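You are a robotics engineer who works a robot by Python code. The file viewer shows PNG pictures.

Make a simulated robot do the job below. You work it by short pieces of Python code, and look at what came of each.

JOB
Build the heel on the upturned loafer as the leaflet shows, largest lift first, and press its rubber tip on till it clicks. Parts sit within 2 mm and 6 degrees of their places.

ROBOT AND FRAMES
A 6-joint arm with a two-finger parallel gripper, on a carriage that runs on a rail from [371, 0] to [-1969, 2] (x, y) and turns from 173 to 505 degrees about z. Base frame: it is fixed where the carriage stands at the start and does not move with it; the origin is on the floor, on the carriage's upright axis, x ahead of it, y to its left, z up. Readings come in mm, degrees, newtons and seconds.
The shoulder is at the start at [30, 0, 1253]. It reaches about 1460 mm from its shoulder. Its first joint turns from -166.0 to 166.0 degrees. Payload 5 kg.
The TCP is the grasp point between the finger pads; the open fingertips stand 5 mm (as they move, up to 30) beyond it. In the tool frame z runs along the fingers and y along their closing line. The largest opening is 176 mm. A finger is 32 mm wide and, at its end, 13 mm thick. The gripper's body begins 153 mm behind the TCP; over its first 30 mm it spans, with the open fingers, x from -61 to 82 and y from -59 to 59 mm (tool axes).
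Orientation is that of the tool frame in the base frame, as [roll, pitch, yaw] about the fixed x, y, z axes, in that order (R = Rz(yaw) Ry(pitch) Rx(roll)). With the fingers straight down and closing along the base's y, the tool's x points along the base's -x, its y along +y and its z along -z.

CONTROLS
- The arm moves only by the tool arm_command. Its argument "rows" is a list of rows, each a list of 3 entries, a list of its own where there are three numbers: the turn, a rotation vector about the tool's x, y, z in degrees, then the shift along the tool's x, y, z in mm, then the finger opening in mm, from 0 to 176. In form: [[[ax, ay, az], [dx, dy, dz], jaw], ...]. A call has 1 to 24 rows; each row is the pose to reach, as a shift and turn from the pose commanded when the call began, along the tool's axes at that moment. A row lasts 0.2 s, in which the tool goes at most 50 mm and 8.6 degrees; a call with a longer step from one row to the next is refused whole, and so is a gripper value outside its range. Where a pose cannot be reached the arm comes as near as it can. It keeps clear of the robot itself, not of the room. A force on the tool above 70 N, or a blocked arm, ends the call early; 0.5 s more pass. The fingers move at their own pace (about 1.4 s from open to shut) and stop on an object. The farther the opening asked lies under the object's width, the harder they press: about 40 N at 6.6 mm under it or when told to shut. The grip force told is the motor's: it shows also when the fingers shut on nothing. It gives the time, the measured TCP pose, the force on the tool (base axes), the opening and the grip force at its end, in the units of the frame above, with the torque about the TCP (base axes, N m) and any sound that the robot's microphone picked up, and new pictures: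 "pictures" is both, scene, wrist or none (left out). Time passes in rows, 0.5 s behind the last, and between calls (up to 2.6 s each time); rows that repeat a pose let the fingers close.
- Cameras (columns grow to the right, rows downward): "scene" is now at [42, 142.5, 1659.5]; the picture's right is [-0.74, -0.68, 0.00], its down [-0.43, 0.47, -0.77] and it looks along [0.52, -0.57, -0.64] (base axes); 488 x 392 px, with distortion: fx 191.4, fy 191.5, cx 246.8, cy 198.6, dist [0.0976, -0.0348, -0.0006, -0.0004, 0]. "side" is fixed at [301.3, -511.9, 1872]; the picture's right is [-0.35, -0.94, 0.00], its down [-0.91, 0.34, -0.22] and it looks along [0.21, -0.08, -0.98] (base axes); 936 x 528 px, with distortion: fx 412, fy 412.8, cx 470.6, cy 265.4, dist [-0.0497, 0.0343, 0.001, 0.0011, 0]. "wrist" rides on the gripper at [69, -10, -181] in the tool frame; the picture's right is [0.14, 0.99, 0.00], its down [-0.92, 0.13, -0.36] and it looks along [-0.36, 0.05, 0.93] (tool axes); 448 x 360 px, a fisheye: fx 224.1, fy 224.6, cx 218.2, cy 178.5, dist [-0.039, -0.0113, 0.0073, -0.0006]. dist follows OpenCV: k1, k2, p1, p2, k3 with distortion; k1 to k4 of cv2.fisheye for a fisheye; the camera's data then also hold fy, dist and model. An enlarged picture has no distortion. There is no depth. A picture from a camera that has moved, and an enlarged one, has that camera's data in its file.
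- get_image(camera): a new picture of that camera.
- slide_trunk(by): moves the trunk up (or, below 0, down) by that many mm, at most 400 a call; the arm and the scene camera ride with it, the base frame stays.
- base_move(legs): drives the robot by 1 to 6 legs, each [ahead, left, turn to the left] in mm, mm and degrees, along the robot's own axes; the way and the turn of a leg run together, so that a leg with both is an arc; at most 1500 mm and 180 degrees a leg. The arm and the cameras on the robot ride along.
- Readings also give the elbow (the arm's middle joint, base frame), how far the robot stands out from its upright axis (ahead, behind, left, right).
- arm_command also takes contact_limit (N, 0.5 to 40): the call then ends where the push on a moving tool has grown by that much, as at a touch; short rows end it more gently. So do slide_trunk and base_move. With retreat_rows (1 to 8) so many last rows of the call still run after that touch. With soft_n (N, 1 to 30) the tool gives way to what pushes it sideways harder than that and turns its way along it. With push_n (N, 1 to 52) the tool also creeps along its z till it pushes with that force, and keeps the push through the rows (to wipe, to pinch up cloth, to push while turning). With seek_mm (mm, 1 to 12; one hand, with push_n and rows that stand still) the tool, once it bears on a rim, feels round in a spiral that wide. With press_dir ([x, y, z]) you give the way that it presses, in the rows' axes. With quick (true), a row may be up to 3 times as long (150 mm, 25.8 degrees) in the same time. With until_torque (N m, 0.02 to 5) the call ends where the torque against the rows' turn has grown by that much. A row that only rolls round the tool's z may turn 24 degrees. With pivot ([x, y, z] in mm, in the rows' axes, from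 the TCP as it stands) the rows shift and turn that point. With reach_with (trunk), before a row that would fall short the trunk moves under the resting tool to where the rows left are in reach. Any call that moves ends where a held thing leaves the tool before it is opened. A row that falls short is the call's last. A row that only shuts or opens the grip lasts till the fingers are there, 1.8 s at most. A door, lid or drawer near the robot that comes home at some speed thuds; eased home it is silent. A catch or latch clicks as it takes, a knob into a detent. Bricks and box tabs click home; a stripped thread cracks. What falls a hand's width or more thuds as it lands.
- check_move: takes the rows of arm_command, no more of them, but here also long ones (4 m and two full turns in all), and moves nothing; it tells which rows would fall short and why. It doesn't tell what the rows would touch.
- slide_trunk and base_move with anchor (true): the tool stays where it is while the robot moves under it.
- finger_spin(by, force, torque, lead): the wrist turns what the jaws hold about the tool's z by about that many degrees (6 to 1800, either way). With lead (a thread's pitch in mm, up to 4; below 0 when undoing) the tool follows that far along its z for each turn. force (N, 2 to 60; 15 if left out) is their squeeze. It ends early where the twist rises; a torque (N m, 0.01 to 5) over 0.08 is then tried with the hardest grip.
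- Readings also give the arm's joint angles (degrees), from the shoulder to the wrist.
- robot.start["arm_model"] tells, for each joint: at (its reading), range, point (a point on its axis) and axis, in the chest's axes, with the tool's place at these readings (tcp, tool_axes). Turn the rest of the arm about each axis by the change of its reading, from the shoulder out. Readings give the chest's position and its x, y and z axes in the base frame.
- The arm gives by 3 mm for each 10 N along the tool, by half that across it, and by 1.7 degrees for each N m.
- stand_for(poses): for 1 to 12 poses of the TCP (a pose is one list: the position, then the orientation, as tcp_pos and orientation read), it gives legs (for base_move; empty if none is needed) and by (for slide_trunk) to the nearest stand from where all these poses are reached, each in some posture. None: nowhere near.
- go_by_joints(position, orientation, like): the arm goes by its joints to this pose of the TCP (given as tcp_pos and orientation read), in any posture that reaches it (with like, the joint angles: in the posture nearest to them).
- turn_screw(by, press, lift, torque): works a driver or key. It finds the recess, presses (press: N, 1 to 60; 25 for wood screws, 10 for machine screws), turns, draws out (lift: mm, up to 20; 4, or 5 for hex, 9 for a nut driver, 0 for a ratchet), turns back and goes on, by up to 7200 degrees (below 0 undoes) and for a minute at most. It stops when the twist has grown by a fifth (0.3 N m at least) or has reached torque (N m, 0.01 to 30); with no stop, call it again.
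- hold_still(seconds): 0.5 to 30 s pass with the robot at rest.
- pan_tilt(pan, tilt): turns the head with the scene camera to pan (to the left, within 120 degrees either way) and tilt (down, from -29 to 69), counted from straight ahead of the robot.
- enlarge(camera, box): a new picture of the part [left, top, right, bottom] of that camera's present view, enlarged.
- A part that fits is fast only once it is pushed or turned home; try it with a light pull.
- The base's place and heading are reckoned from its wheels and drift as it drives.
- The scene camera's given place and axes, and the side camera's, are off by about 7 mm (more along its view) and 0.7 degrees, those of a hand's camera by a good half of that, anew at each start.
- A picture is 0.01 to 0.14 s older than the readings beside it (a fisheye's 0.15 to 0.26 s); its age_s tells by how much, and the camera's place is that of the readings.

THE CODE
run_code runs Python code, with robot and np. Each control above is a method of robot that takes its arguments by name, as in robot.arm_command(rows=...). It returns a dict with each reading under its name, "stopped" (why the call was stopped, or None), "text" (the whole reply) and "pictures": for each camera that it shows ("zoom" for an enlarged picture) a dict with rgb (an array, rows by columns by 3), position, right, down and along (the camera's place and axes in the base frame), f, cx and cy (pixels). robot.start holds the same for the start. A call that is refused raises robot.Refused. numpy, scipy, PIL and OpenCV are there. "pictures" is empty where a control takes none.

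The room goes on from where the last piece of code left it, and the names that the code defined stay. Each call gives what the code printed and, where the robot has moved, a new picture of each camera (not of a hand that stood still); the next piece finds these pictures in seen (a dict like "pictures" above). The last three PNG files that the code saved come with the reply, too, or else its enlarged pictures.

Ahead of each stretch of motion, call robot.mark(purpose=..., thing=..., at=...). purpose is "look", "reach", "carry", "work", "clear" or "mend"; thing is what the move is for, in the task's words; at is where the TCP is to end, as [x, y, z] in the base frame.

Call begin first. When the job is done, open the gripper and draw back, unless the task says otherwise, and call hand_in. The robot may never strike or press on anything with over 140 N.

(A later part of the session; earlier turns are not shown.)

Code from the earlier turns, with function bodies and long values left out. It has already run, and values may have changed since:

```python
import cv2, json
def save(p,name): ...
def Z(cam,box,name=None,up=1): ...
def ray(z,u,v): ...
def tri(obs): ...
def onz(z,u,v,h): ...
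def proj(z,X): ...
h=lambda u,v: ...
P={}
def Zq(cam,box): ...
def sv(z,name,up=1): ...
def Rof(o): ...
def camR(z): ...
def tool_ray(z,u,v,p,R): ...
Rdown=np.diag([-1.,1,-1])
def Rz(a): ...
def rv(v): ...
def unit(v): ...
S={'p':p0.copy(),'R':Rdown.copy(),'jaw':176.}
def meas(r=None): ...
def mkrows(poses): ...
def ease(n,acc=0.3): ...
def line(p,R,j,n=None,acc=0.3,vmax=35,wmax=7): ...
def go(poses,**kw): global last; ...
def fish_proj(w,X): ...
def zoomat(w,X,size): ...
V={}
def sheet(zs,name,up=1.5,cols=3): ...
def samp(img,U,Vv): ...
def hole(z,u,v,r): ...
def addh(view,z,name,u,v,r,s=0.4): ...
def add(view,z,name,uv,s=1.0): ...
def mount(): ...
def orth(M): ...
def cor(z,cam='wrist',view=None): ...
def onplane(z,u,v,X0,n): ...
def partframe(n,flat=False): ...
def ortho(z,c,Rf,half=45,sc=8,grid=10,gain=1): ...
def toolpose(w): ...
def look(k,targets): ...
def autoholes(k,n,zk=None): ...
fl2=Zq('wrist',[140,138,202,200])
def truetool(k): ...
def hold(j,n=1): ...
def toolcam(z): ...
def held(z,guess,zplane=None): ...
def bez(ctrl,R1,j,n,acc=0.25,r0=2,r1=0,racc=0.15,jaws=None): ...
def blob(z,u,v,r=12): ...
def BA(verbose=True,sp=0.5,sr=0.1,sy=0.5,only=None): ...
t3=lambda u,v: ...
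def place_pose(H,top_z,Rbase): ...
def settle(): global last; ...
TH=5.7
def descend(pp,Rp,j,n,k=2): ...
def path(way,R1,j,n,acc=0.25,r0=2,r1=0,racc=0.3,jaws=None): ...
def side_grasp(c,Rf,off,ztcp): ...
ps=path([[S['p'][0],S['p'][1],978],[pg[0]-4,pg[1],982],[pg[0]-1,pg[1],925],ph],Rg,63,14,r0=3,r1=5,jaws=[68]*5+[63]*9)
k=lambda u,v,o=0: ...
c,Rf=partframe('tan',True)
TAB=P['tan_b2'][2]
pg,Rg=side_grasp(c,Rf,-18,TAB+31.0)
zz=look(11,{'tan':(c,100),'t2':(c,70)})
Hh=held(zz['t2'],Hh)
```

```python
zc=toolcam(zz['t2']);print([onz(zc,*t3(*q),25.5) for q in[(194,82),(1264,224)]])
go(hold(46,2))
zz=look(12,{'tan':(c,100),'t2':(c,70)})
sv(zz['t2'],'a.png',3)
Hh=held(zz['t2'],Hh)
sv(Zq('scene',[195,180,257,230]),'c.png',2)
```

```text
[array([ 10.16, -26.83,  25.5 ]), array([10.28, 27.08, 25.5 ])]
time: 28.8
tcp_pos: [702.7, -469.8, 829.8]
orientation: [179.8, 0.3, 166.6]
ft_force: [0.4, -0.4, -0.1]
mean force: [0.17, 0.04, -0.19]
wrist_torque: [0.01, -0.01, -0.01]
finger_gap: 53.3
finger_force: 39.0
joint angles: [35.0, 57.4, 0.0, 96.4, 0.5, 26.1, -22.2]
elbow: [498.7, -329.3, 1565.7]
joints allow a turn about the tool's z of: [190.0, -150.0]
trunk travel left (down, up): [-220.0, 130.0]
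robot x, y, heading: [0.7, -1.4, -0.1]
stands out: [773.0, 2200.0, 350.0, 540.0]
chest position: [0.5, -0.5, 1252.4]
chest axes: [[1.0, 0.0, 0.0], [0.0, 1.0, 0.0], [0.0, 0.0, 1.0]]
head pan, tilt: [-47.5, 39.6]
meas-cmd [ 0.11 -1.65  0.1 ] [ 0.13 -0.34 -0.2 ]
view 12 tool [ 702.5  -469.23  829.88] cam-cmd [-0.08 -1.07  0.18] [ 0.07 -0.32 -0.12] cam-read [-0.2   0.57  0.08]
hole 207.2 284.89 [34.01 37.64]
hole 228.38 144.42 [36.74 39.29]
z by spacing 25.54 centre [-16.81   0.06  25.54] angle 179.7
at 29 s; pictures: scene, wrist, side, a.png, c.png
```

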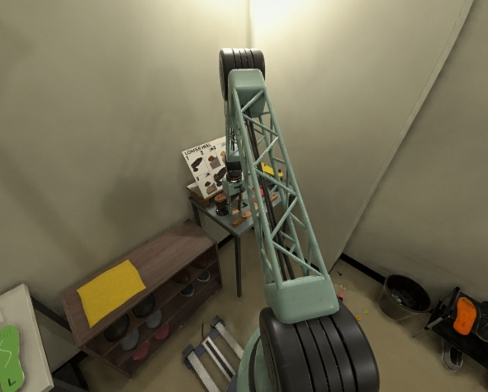

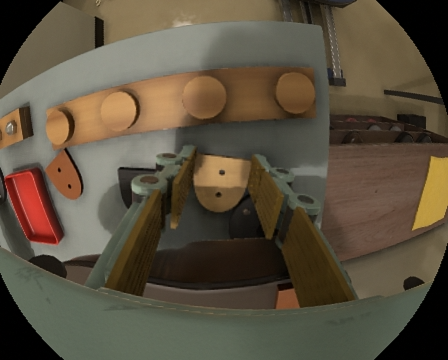

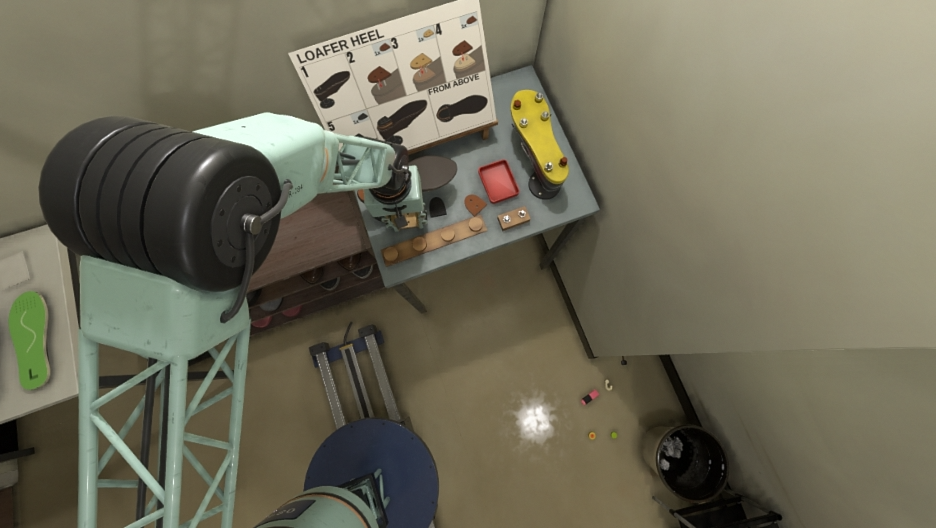

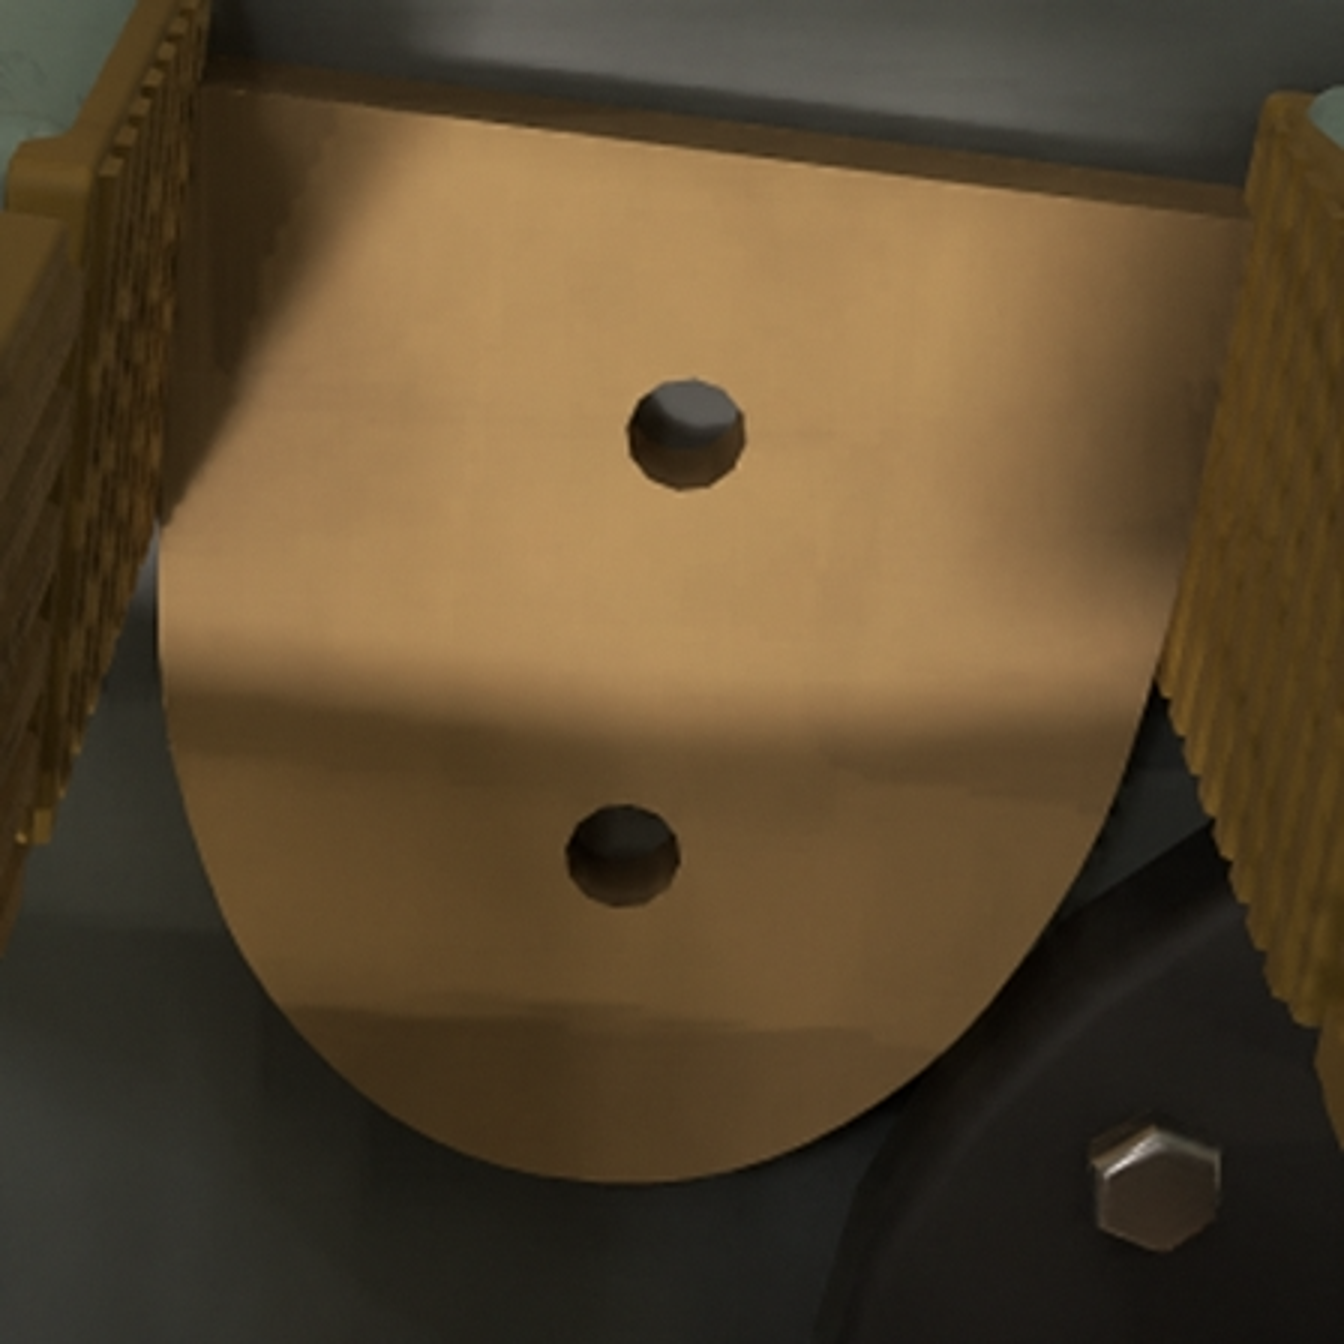

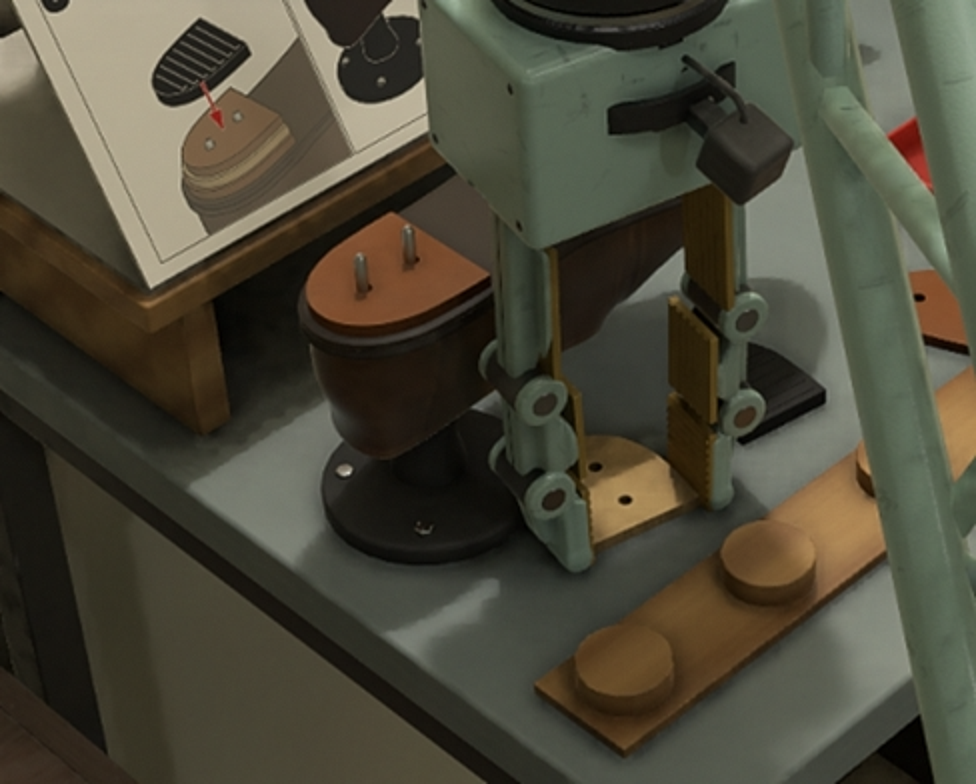

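```python
sole=np.array([(776,-375),(760,-381),(749,-394),(744,-415),(743,-440),(745,-480),(743,-500),(735,-535),(728,-568),(730,-590),(738,-613),(753,-630),(770,-637),(790,-628),(812,-600),(823,-565),(820,-520),(809,-470),(809,-415),(803,-394),(792,-381)],np.float32)
def circ(x,y,r): a=np.linspace(0,2*np.pi,16,endpoint=False);return np.stack([x+r*np.cos(a),y+r*np.sin(a)],1).astype(np.float32)
rect=lambda x0,x1,y0,y1:np.array([(x0,y0),(x1,y0),(x1,y1),(x0,y1)],np.float32)
OB={'loafer':(sole,840,914),'stack':(rect(747,806,-440,-378),900,920),'pins':(rect(773,779,-427,-398),900,936.2),'stand':(circ(776,-424,46),790,807),'board':(rect(609,658,-664,-375),790,803),'tray':(rect(675,788,-785,-699),790,818),'ledge':(rect(858,1000,-790,-355),790,900)}
for i,y in enumerate((-399,-479,-559,-639)):OB['post%d'%i]=(circ(633.5,y,19.5),790,817.5)
def body(j,part=None):
    pts=[]
    for s in(-1,1):
        for z_,xw,t in[(30,16,13),(10,16,13),(-5,21,22),(-15,21,25),(-35,17,22),(-60,21,27),(-85,17,27),(-120,17,30),(-150,17,30)]:
            for x in np.linspace(-xw,xw,3):
                for y in(0,t):pts.append((x,s*(j/2+y),z_))
    if part is not None: pts+=list(part)
    return np.array(pts,float)
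def clearance(ps,pts,skip0=0,skip1=0):
    best={};al=[(S['p'],S['R'],0)]+ps
    for i in range(skip0,len(ps)-skip1):
        for t in(.33,.67,1):
            W=(al[i][0]+pts@al[i][1].T)*(1-t)+(al[i+1][0]+pts@al[i+1][1].T)*t
            for n,(poly,z0,z1_) in OB.items():
                d=min(np.hypot(max(0,-cv2.pointPolygonTest(poly,(float(q[0]),float(q[1])),True)),max(0,q[2]-z1_,z0-q[2])) for q in W)
                if d<best.get(n,(1e9,))[0]:best[n]=(round(float(d),1),i)
    print({k:v for k,v in best.items() if v[0]<25})
def outline(cx,L,Wd,zs):
    o=[(-26.8,Wd/2),(-26.8,-Wd/2)]+[(L*np.cos(a),(Wd/2-.5)*np.sin(a)) for a in np.linspace(-np.pi/2,np.pi/2,9)]
    return [(cx-x,y,z_) for x,y in o for z_ in zs]
S['p'],S['R']=toolpose(V[12]['w'])
R90=Rz(90)@Rdown
pp,Rp=place_pose(Hh,P['p1t'][2]+TH+2.2,R90);print(pp)
p_=S['p']
ps=path([p_+[-5,-1,15],[672,-467,868],[672,-460,985],pp+[-12,-2,24],pp],Rp,46,22,r0=6,r1=2,racc=0.25,acc=0.3)
print(np.array([q[0] for q in ps]));clearance(ps,body(53,outline(-16.8,31.7,53.6,(25.5,31.2))),1,2)
print(robot.check_move(rows=mkrows(ps))['text'])
```

```text
[ 776.35 -429.25  969.52]
len 262 max step 15.2 9.0
[[ 701.91 -469.33  831.58]
 [ 699.85 -469.55  836.48]
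 [ 695.65 -469.58  843.89]
 [ 688.63 -469.06  852.66]
 [ 680.22 -467.9   862.83]
 [ 675.77 -466.75  876.75]
 [ 673.52 -465.69  891.75]
 [ 672.42 -464.7   906.89]
 [ 672.02 -463.77  922.07]
 [ 672.43 -462.73  937.23]
 [ 674.83 -461.1   952.15]
 [ 680.18 -458.63  966.13]
 [ 689.25 -455.16  977.75]
 [ 701.6  -450.92  985.41]
 [ 715.65 -446.42  988.98]
 [ 730.14 -441.93  989.9 ]
 [ 744.18 -437.71  989.1 ]
 [ 756.67 -434.1   986.15]
 [ 766.38 -431.49  981.16]
 [ 772.51 -430.01  975.46]
 [ 775.5  -429.4   971.11]
 [ 776.35 -429.25  969.52]]
{'loafer': (10.0, 1), 'stack': (14.9, 1), 'pins': (16.0, 19), 'stand': (2.9, 1), 'board': (16.7, 2), 'post1': (15.9, 4)}
every row is in reach
at 29 s; pictures: scene, wrist, side
```

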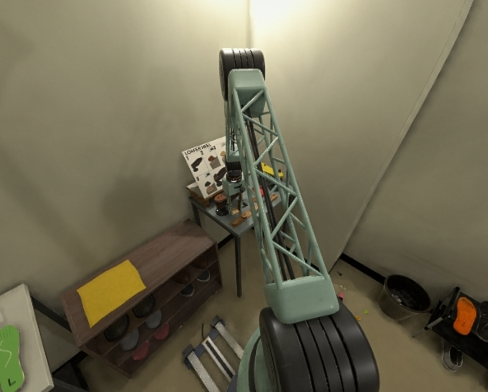

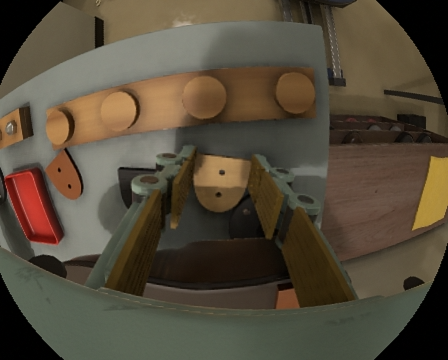

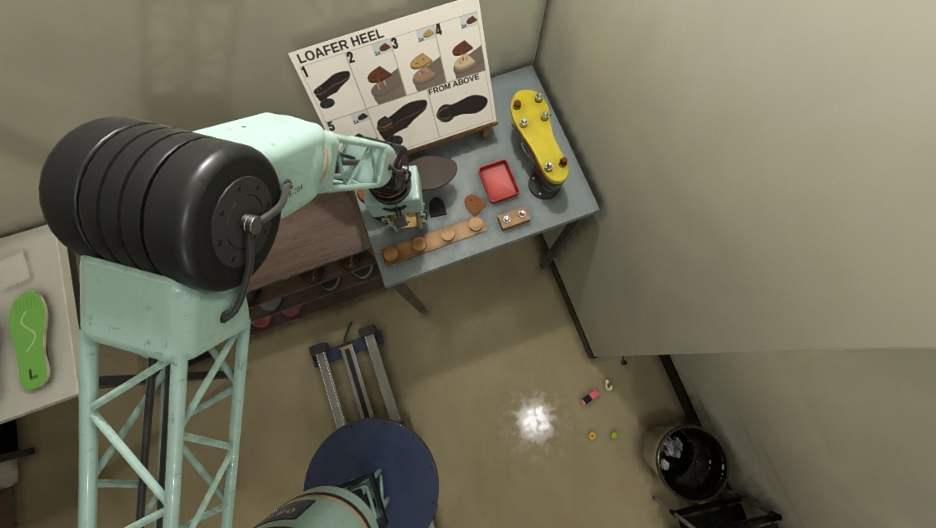

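```python
pp,Rp=place_pose(Hh,P['p1t'][2]+TH+3,R90)
ps=path([p_+[-5,-1,15],[672,-467,868],[672,-460,985],pp+[-12,-2,24],pp],Rp,46,24,r0=6,r1=2,racc=0.25,acc=0.3)
robot.mark(purpose='carry',thing='middle (tan) lift',at=[pp[0],pp[1],950])
go(ps);settle()
zz=look(13,{'holes':(pp+Rp@Hh.mean(0),56),'all':(pp+Rp@Hh.mean(0),100),'sm':([696,-656,804],56),'blk':([723,-557,806],60)})
sv((255*(zz['holes']['rgb']/255.)**.7),'a.png',2)
sheet([zz['all'],zz['sm'],zz['blk']],'b.png',1.3)
pt,Rt=toolpose(V[13]['w']);print([Rt.T@(P[n]-pt) for n in('p1t','p2t')],Hh)
H2=held(zz['holes'],Hh)
sv(Zq('scene',[195,175,257,225]),'c.png',2)
```

```text
len 262 max step 14.0 7.8
time: 34.1
tcp_pos: [777.3, -430.9, 969.5]
orientation: [-179.9, -0.2, -90.4]
ft_force: [0.8, 1.0, 0.9]
wrist_torque: [0.02, 0.02, -0.01]
finger_gap: 53.3
finger_force: 38.9
joint angles: [29.9, 50.0, 0.0, 90.3, -0.2, 39.7, -119.3]
elbow: [484.9, -261.5, 1637.9]
joints allow a turn about the tool's z of: [290.0, -50.0]
trunk travel left (down, up): [-220.0, 130.0]
robot x, y, heading: [0.7, -1.4, -0.1]
stands out: [849.0, 2200.0, 350.0, 519.0]
chest position: [0.4, -0.5, 1252.5]
chest axes: [[1.0, 0.0, 0.0], [0.0, 1.0, 0.0], [0.0, 0.0, 1.0]]
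head pan, tilt: [-47.5, 39.6]
meas-cmd [ 0.95 -1.65 -0.82] [-0.2  -0.1  -0.07]
F [0.1, -0.48, 0.29] T [-0.02, 0.02, -0.01] gap 53.3 38.9 []
view 13 tool [ 776.43 -428.73  970.46] cam-cmd [0.09 0.52 0.14] [-0.02 -0.11 -0.1 ] cam-read [-0.87  2.27  0.96]
[array([-28.3 ,   0.32,  34.36]), array([-4.3 ,  0.15, 34.36])] [[-28.81   0.12  25.54]
 [ -4.81  -0.    25.54]]
hole 208.91 308.34 [40.7  44.68]
hole 234.04 141.34 [43.19 46.94]
z by spacing 25.91 centre [-16.94   0.04  25.91] angle 179.69
at 35 s; pictures: scene, wrist, side, a.png, b.png, c.png
```

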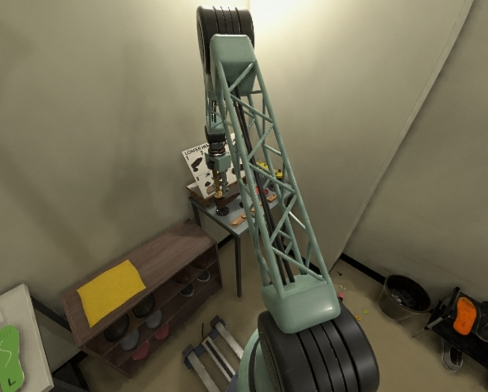

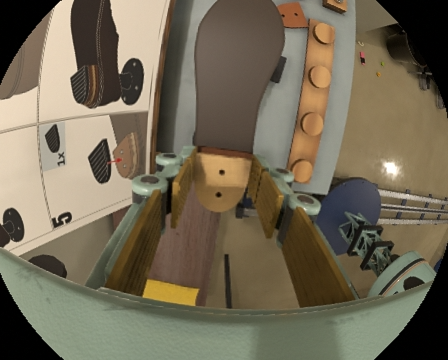

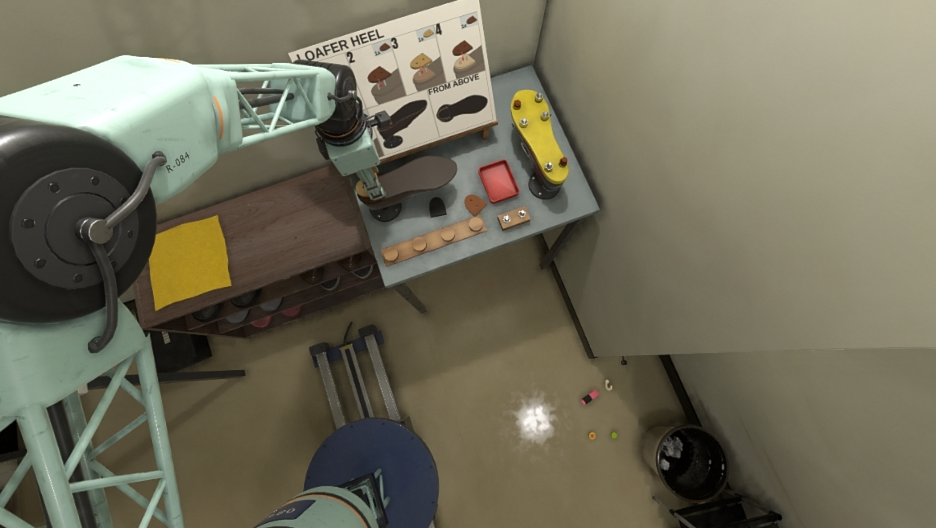

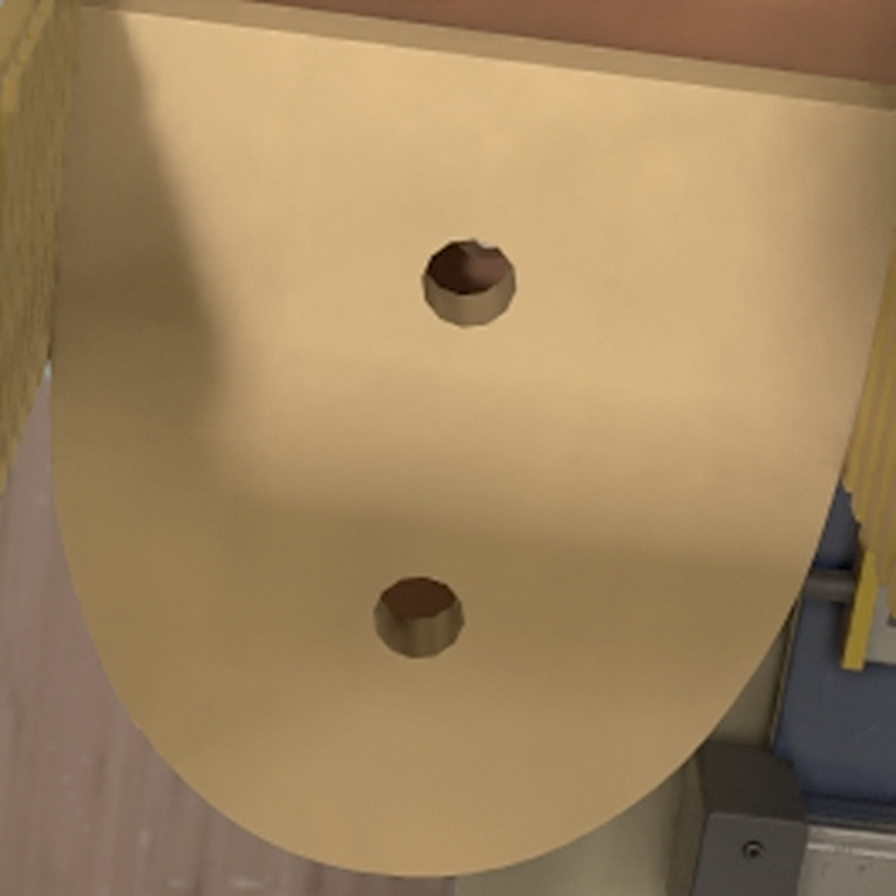

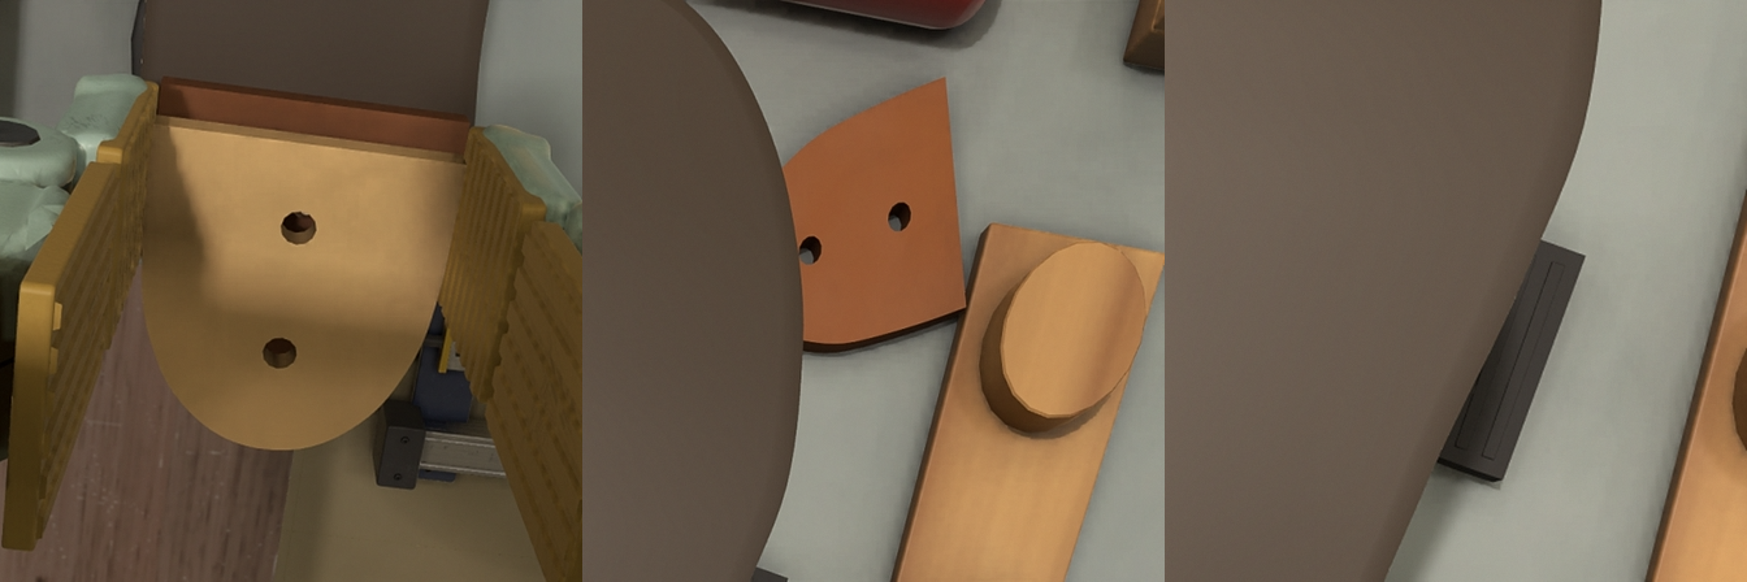

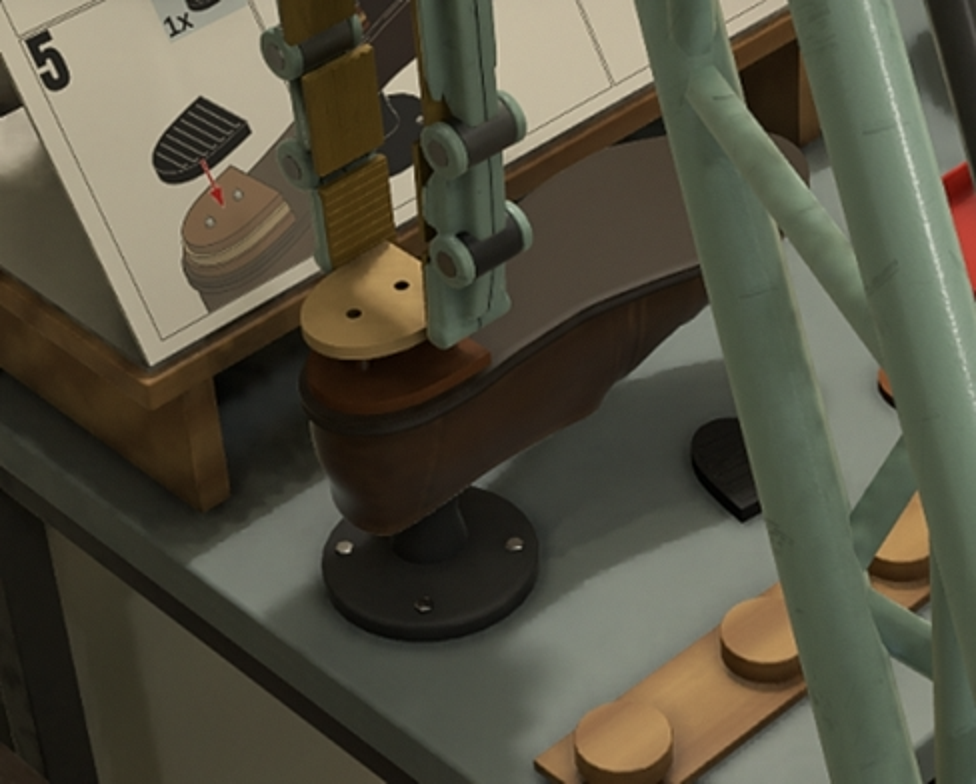

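```python
z=zz['holes'];zc=toolcam(z)
sv((255*(z['rgb'][105:175,200:270]/255.)**.6),'a.png',12)
print(onz(zc,*h(487,233),34.36),proj(cor(z),P['p2t']))
add(13,z,'p2t',h(487,233),1.5)
add(13,zz['sm'],'sm_c2',k(945,78,448));add(13,zz['sm'],'sm_c1',k(965,308,448));addh(13,zz['sm'],'sm_h2',*k(899,216,448),10)
add(13,zz['blk'],'blk_c2',k(1584,257,896));add(13,zz['blk'],'blk_c1',k(1503,479,896))
BA(only='p');pt,Rt=truetool(13);print([Rt.T@(P[n]-pt) for n in('p1t','p2t')]);H2=held(z,Hh,25.6);print(H2)
```

```text
[-4.22  1.3  34.36] [234.66 115.71]
13 sm_h2 243.5 166.5 [16.62 22.65]
cost 49.09683696740703
wrist [-4.88  0.51  3.65  0.01  0.22 -0.04] [0.24 0.53 1.35 0.07 0.06 0.07]
0 [ 0.   -0.32  0.14] [-0.04 -0.02  0.02]
1 [ 0.33  0.26 -0.12] [ 0.06 -0.03 -0.16]
2 [-0.47  0.24  0.19] [-0.01  0.05  0.21]
3 [0.06 0.56 0.28] [ 0.1  -0.02 -0.02]
5 [-0.51  0.61 -0.1 ] [ 0.07  0.07 -0.8 ]
6 [0.03 0.06 0.33] [-0.03  0.05  0.02]
7 [ 0.1  -0.07 -0.25] [-0.04 -0.13 -0.04]
10 [-0.01 -0.15 -0.54] [-0.03  0.   -0.04]
13 [0.46 0.08 0.14] [-0.01 -0.07 -0.04]
p1b [ 776.11 -400.49  913.83] [0.39 0.33 1.46]
p1t [ 776.1  -400.48  936.56] [0.38 0.32 1.43]
p2b [ 776.08 -424.48  913.83] [0.38 0.33 1.46]
p2t [ 776.09 -424.47  936.57] [0.37 0.31 1.43]
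{72.1: (28.8, 1.29), 84: (27.66, 1.28), 175.8: (3.75, 1.24)} 15.72685093877695 0.22031947850237985
rms 0.5502057295175561
out 2 blk_c2 [2.95 0.94]
[array([-28.19,   1.38,  34.01]), array([-4.19,  1.2 , 34.01])]
hole 208.92 308.34 [40.69 44.69]
hole 234.06 141.34 [43.22 46.93]
z by spacing 25.53 centre [-16.88   0.02  25.6 ] angle 179.69
[[-28.88   0.09  25.6 ]
 [ -4.87  -0.04  25.6 ]]
at 35 s; pictures: a.png
```

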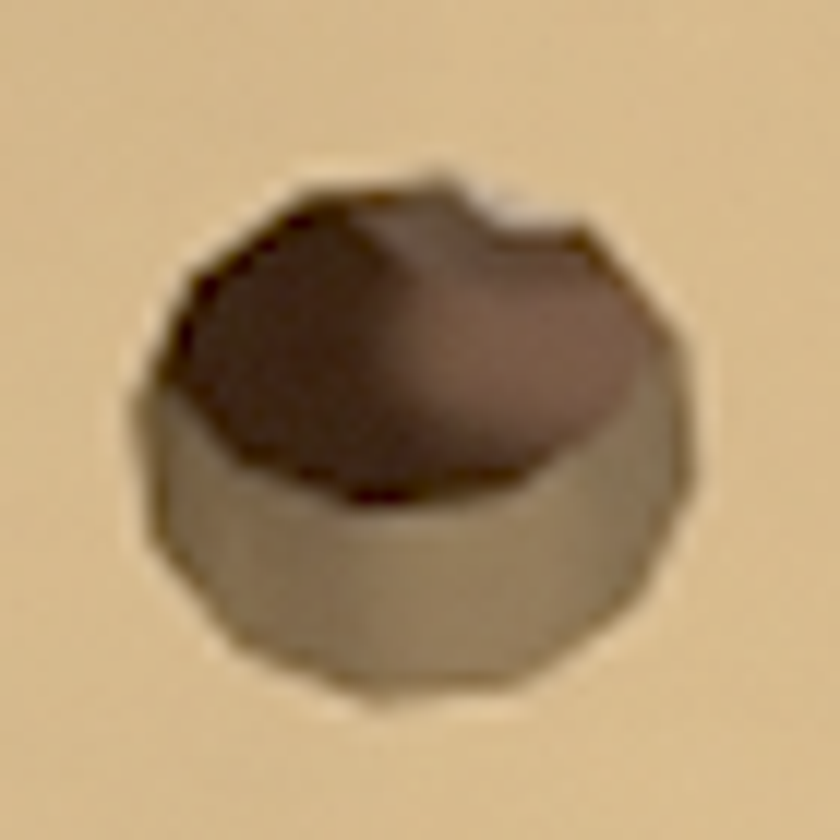

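```python
S['p'],S['R']=truetool(13)
pp,Rp=place_pose(H2,925.6,R90);print(pp-S['p'])
robot.mark(purpose='carry',thing='middle (tan) lift',at=pp.tolist())
go(descend(pp,Rp,46,10,1),contact_limit=4)
zz=look(14,{'holes':(pp+Rp@Hh.mean(0),56),'all':(pp+Rp@Hh.mean(0),100)})
sheet([(255*(q['rgb']/255.)**.8).astype('uint8') for q in zz.values()],'a.png',1.8)
sv(Zq('scene',[195,175,257,225]),'c.png',2)
```

```text
[ -1.14  -0.69 -19.39]
time: 36.9
tcp_pos: [774.7, -429.5, 951.0]
orientation: [179.6, 0.3, -89.9]
ft_force: [-0.3, 0.2, -0.4]
wrist_torque: [0.01, 0.03, 0.01]
finger_gap: 53.3
finger_force: 38.5
joint angles: [30.0, 51.3, 0.0, 90.1, 0.0, 39.1, -120.1]
elbow: [492.0, -269.2, 1625.0]
joints allow a turn about the tool's z of: [290.0, -50.0]
trunk travel left (down, up): [-220.0, 130.0]
robot x, y, heading: [0.7, -1.4, -0.1]
stands out: [850.0, 2200.0, 350.0, 521.0]
chest position: [0.7, -0.6, 1252.4]
chest axes: [[1.0, 0.0, -0.0002], [0.0, 1.0, 0.0001], [0.0002, -0.0001, 1.0]]
head pan, tilt: [-47.5, 39.6]
meas-cmd [-1.32 -0.15 -0.2 ] [0.3  0.4  0.44]
view 14 tool [ 775.72 -429.93  951.12] cam-cmd [-0.3  -0.58 -0.08] [0.3  0.31 0.49] cam-read [ 1.02 -0.43  0.12]
at 37 s; pictures: scene, wrist, side, a.png, c.png
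```

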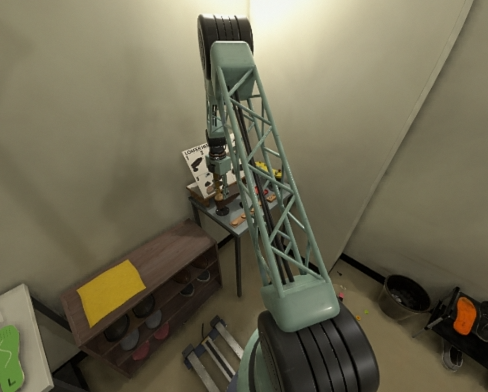

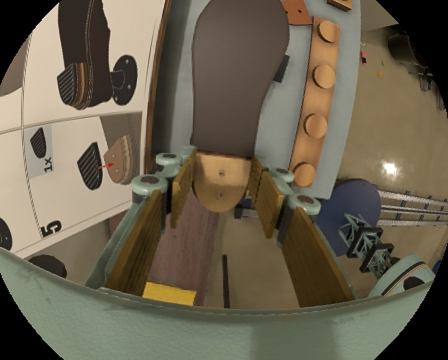

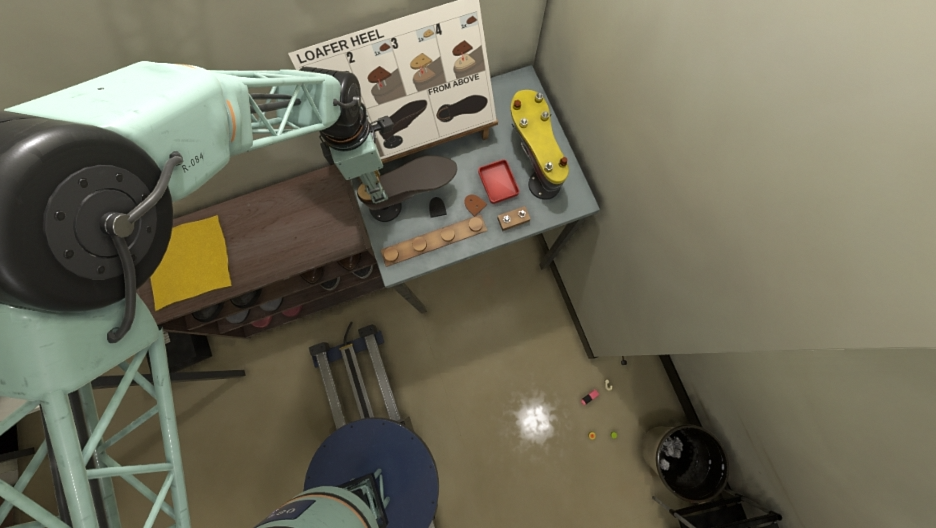

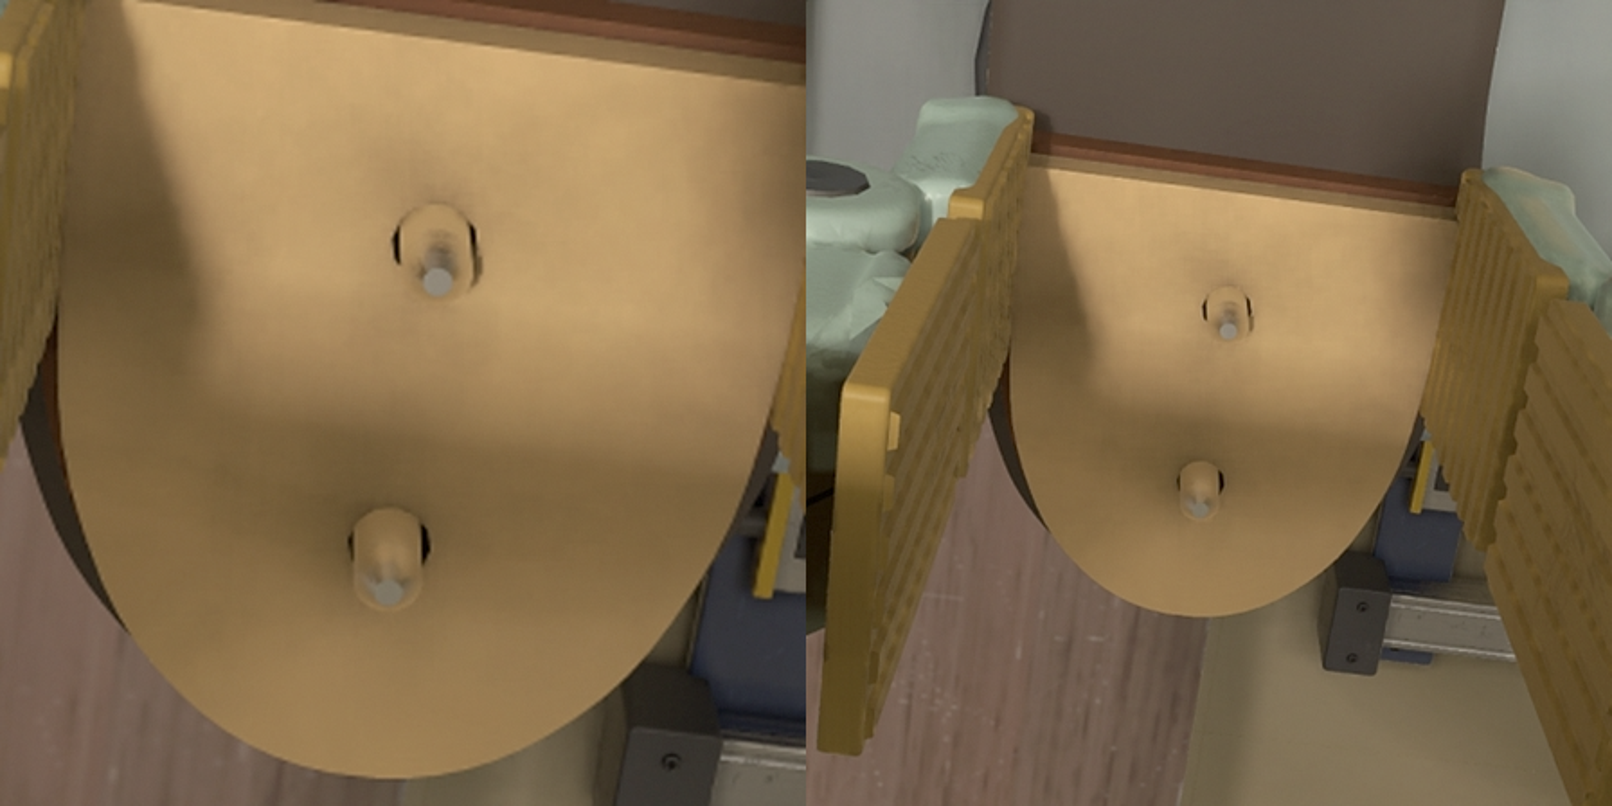

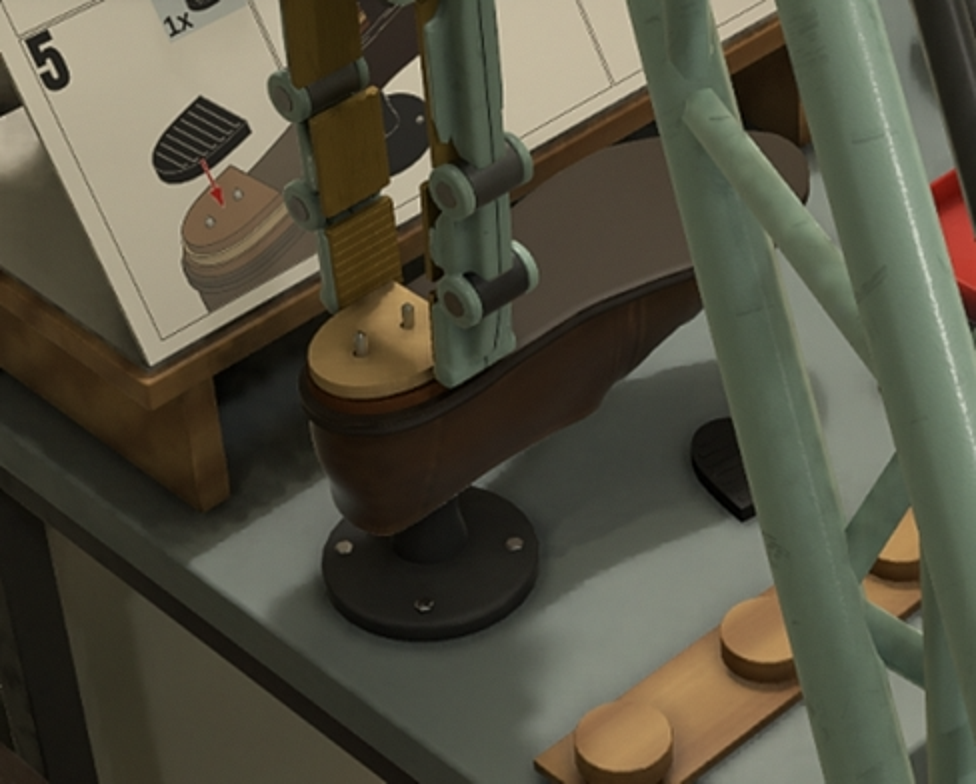

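```python
robot.mark(purpose='clear',thing='middle (tan) lift',at=S['p'].tolist())
go(hold(61,1))
zz=look(15,{'holes':(pp+Rp@Hh.mean(0),56),'all':(pp+Rp@Hh.mean(0),84)})
sheet([(255*(q['rgb']/255.)**.9).astype('uint8') for q in zz.values()],'a.png',2)
c,Rf=partframe('sm',True)
ims=[]
for vk,key,zh in[(2,'sm',799),(7,'sm',799),(1,'sm',799),(2,'sm',817)]:
    cc=c.copy();cc[2]=zh
    im=ortho(cor(V[vk]['z'][key],view=vk),cc,Rf,half=60,sc=6,gain=1.2)
    for s in(-1,1):
        q=np.array([[-6,s*27.5],[26,s*27.5],[26,s*40.5],[-6,s*40.5]]);cv2.polylines(im,[np.int32((q*[1,-1]+60)*6)],True,(0,255,0),1)
    ims.append(im)
sheet(ims,'b.png',1,2)
zc=toolcam(fl2);print([onz(zc,*h(*q),z_) for q,z_ in[((492,140),28),((492,140),22)]])
```

```text
time: 37.4
tcp_pos: [774.7, -429.5, 951.3]
orientation: [179.6, 0.2, -89.9]
ft_force: [-1.3, 1.0, -0.2]
mean force: [-0.33, -0.17, -0.3]
wrist_torque: [-0.06, -0.02, -0.01]
finger_gap: 60.7
finger_force: 0.0
joint angles: [30.0, 51.3, 0.0, 90.1, 0.0, 39.1, -120.0]
elbow: [492.0, -269.2, 1625.0]
joints allow a turn about the tool's z of: [290.0, -50.0]
trunk travel left (down, up): [-220.0, 130.0]
robot x, y, heading: [0.7, -1.4, -0.1]
stands out: [850.0, 2200.0, 350.0, 521.0]
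chest position: [0.5, -0.5, 1252.5]
chest axes: [[1.0, 0.0, 0.0], [0.0, 1.0, 0.0], [0.0, 0.0, 1.0]]
head pan, tilt: [-47.5, 39.6]
meas-cmd [-1.32 -0.15  0.1 ] [0.2  0.4  0.44]
view 15 tool [ 775.6  -429.85  951.47] cam-cmd [-0.42 -0.5   0.27] [0.26 0.28 0.5 ] cam-read [ 0.9  -0.35  0.17]
[array([ 14.4, -50.1,  28. ]), array([ 15.92, -49.07,  22.  ])]
at 37 s; pictures: scene, wrist, side, a.png, b.png
```

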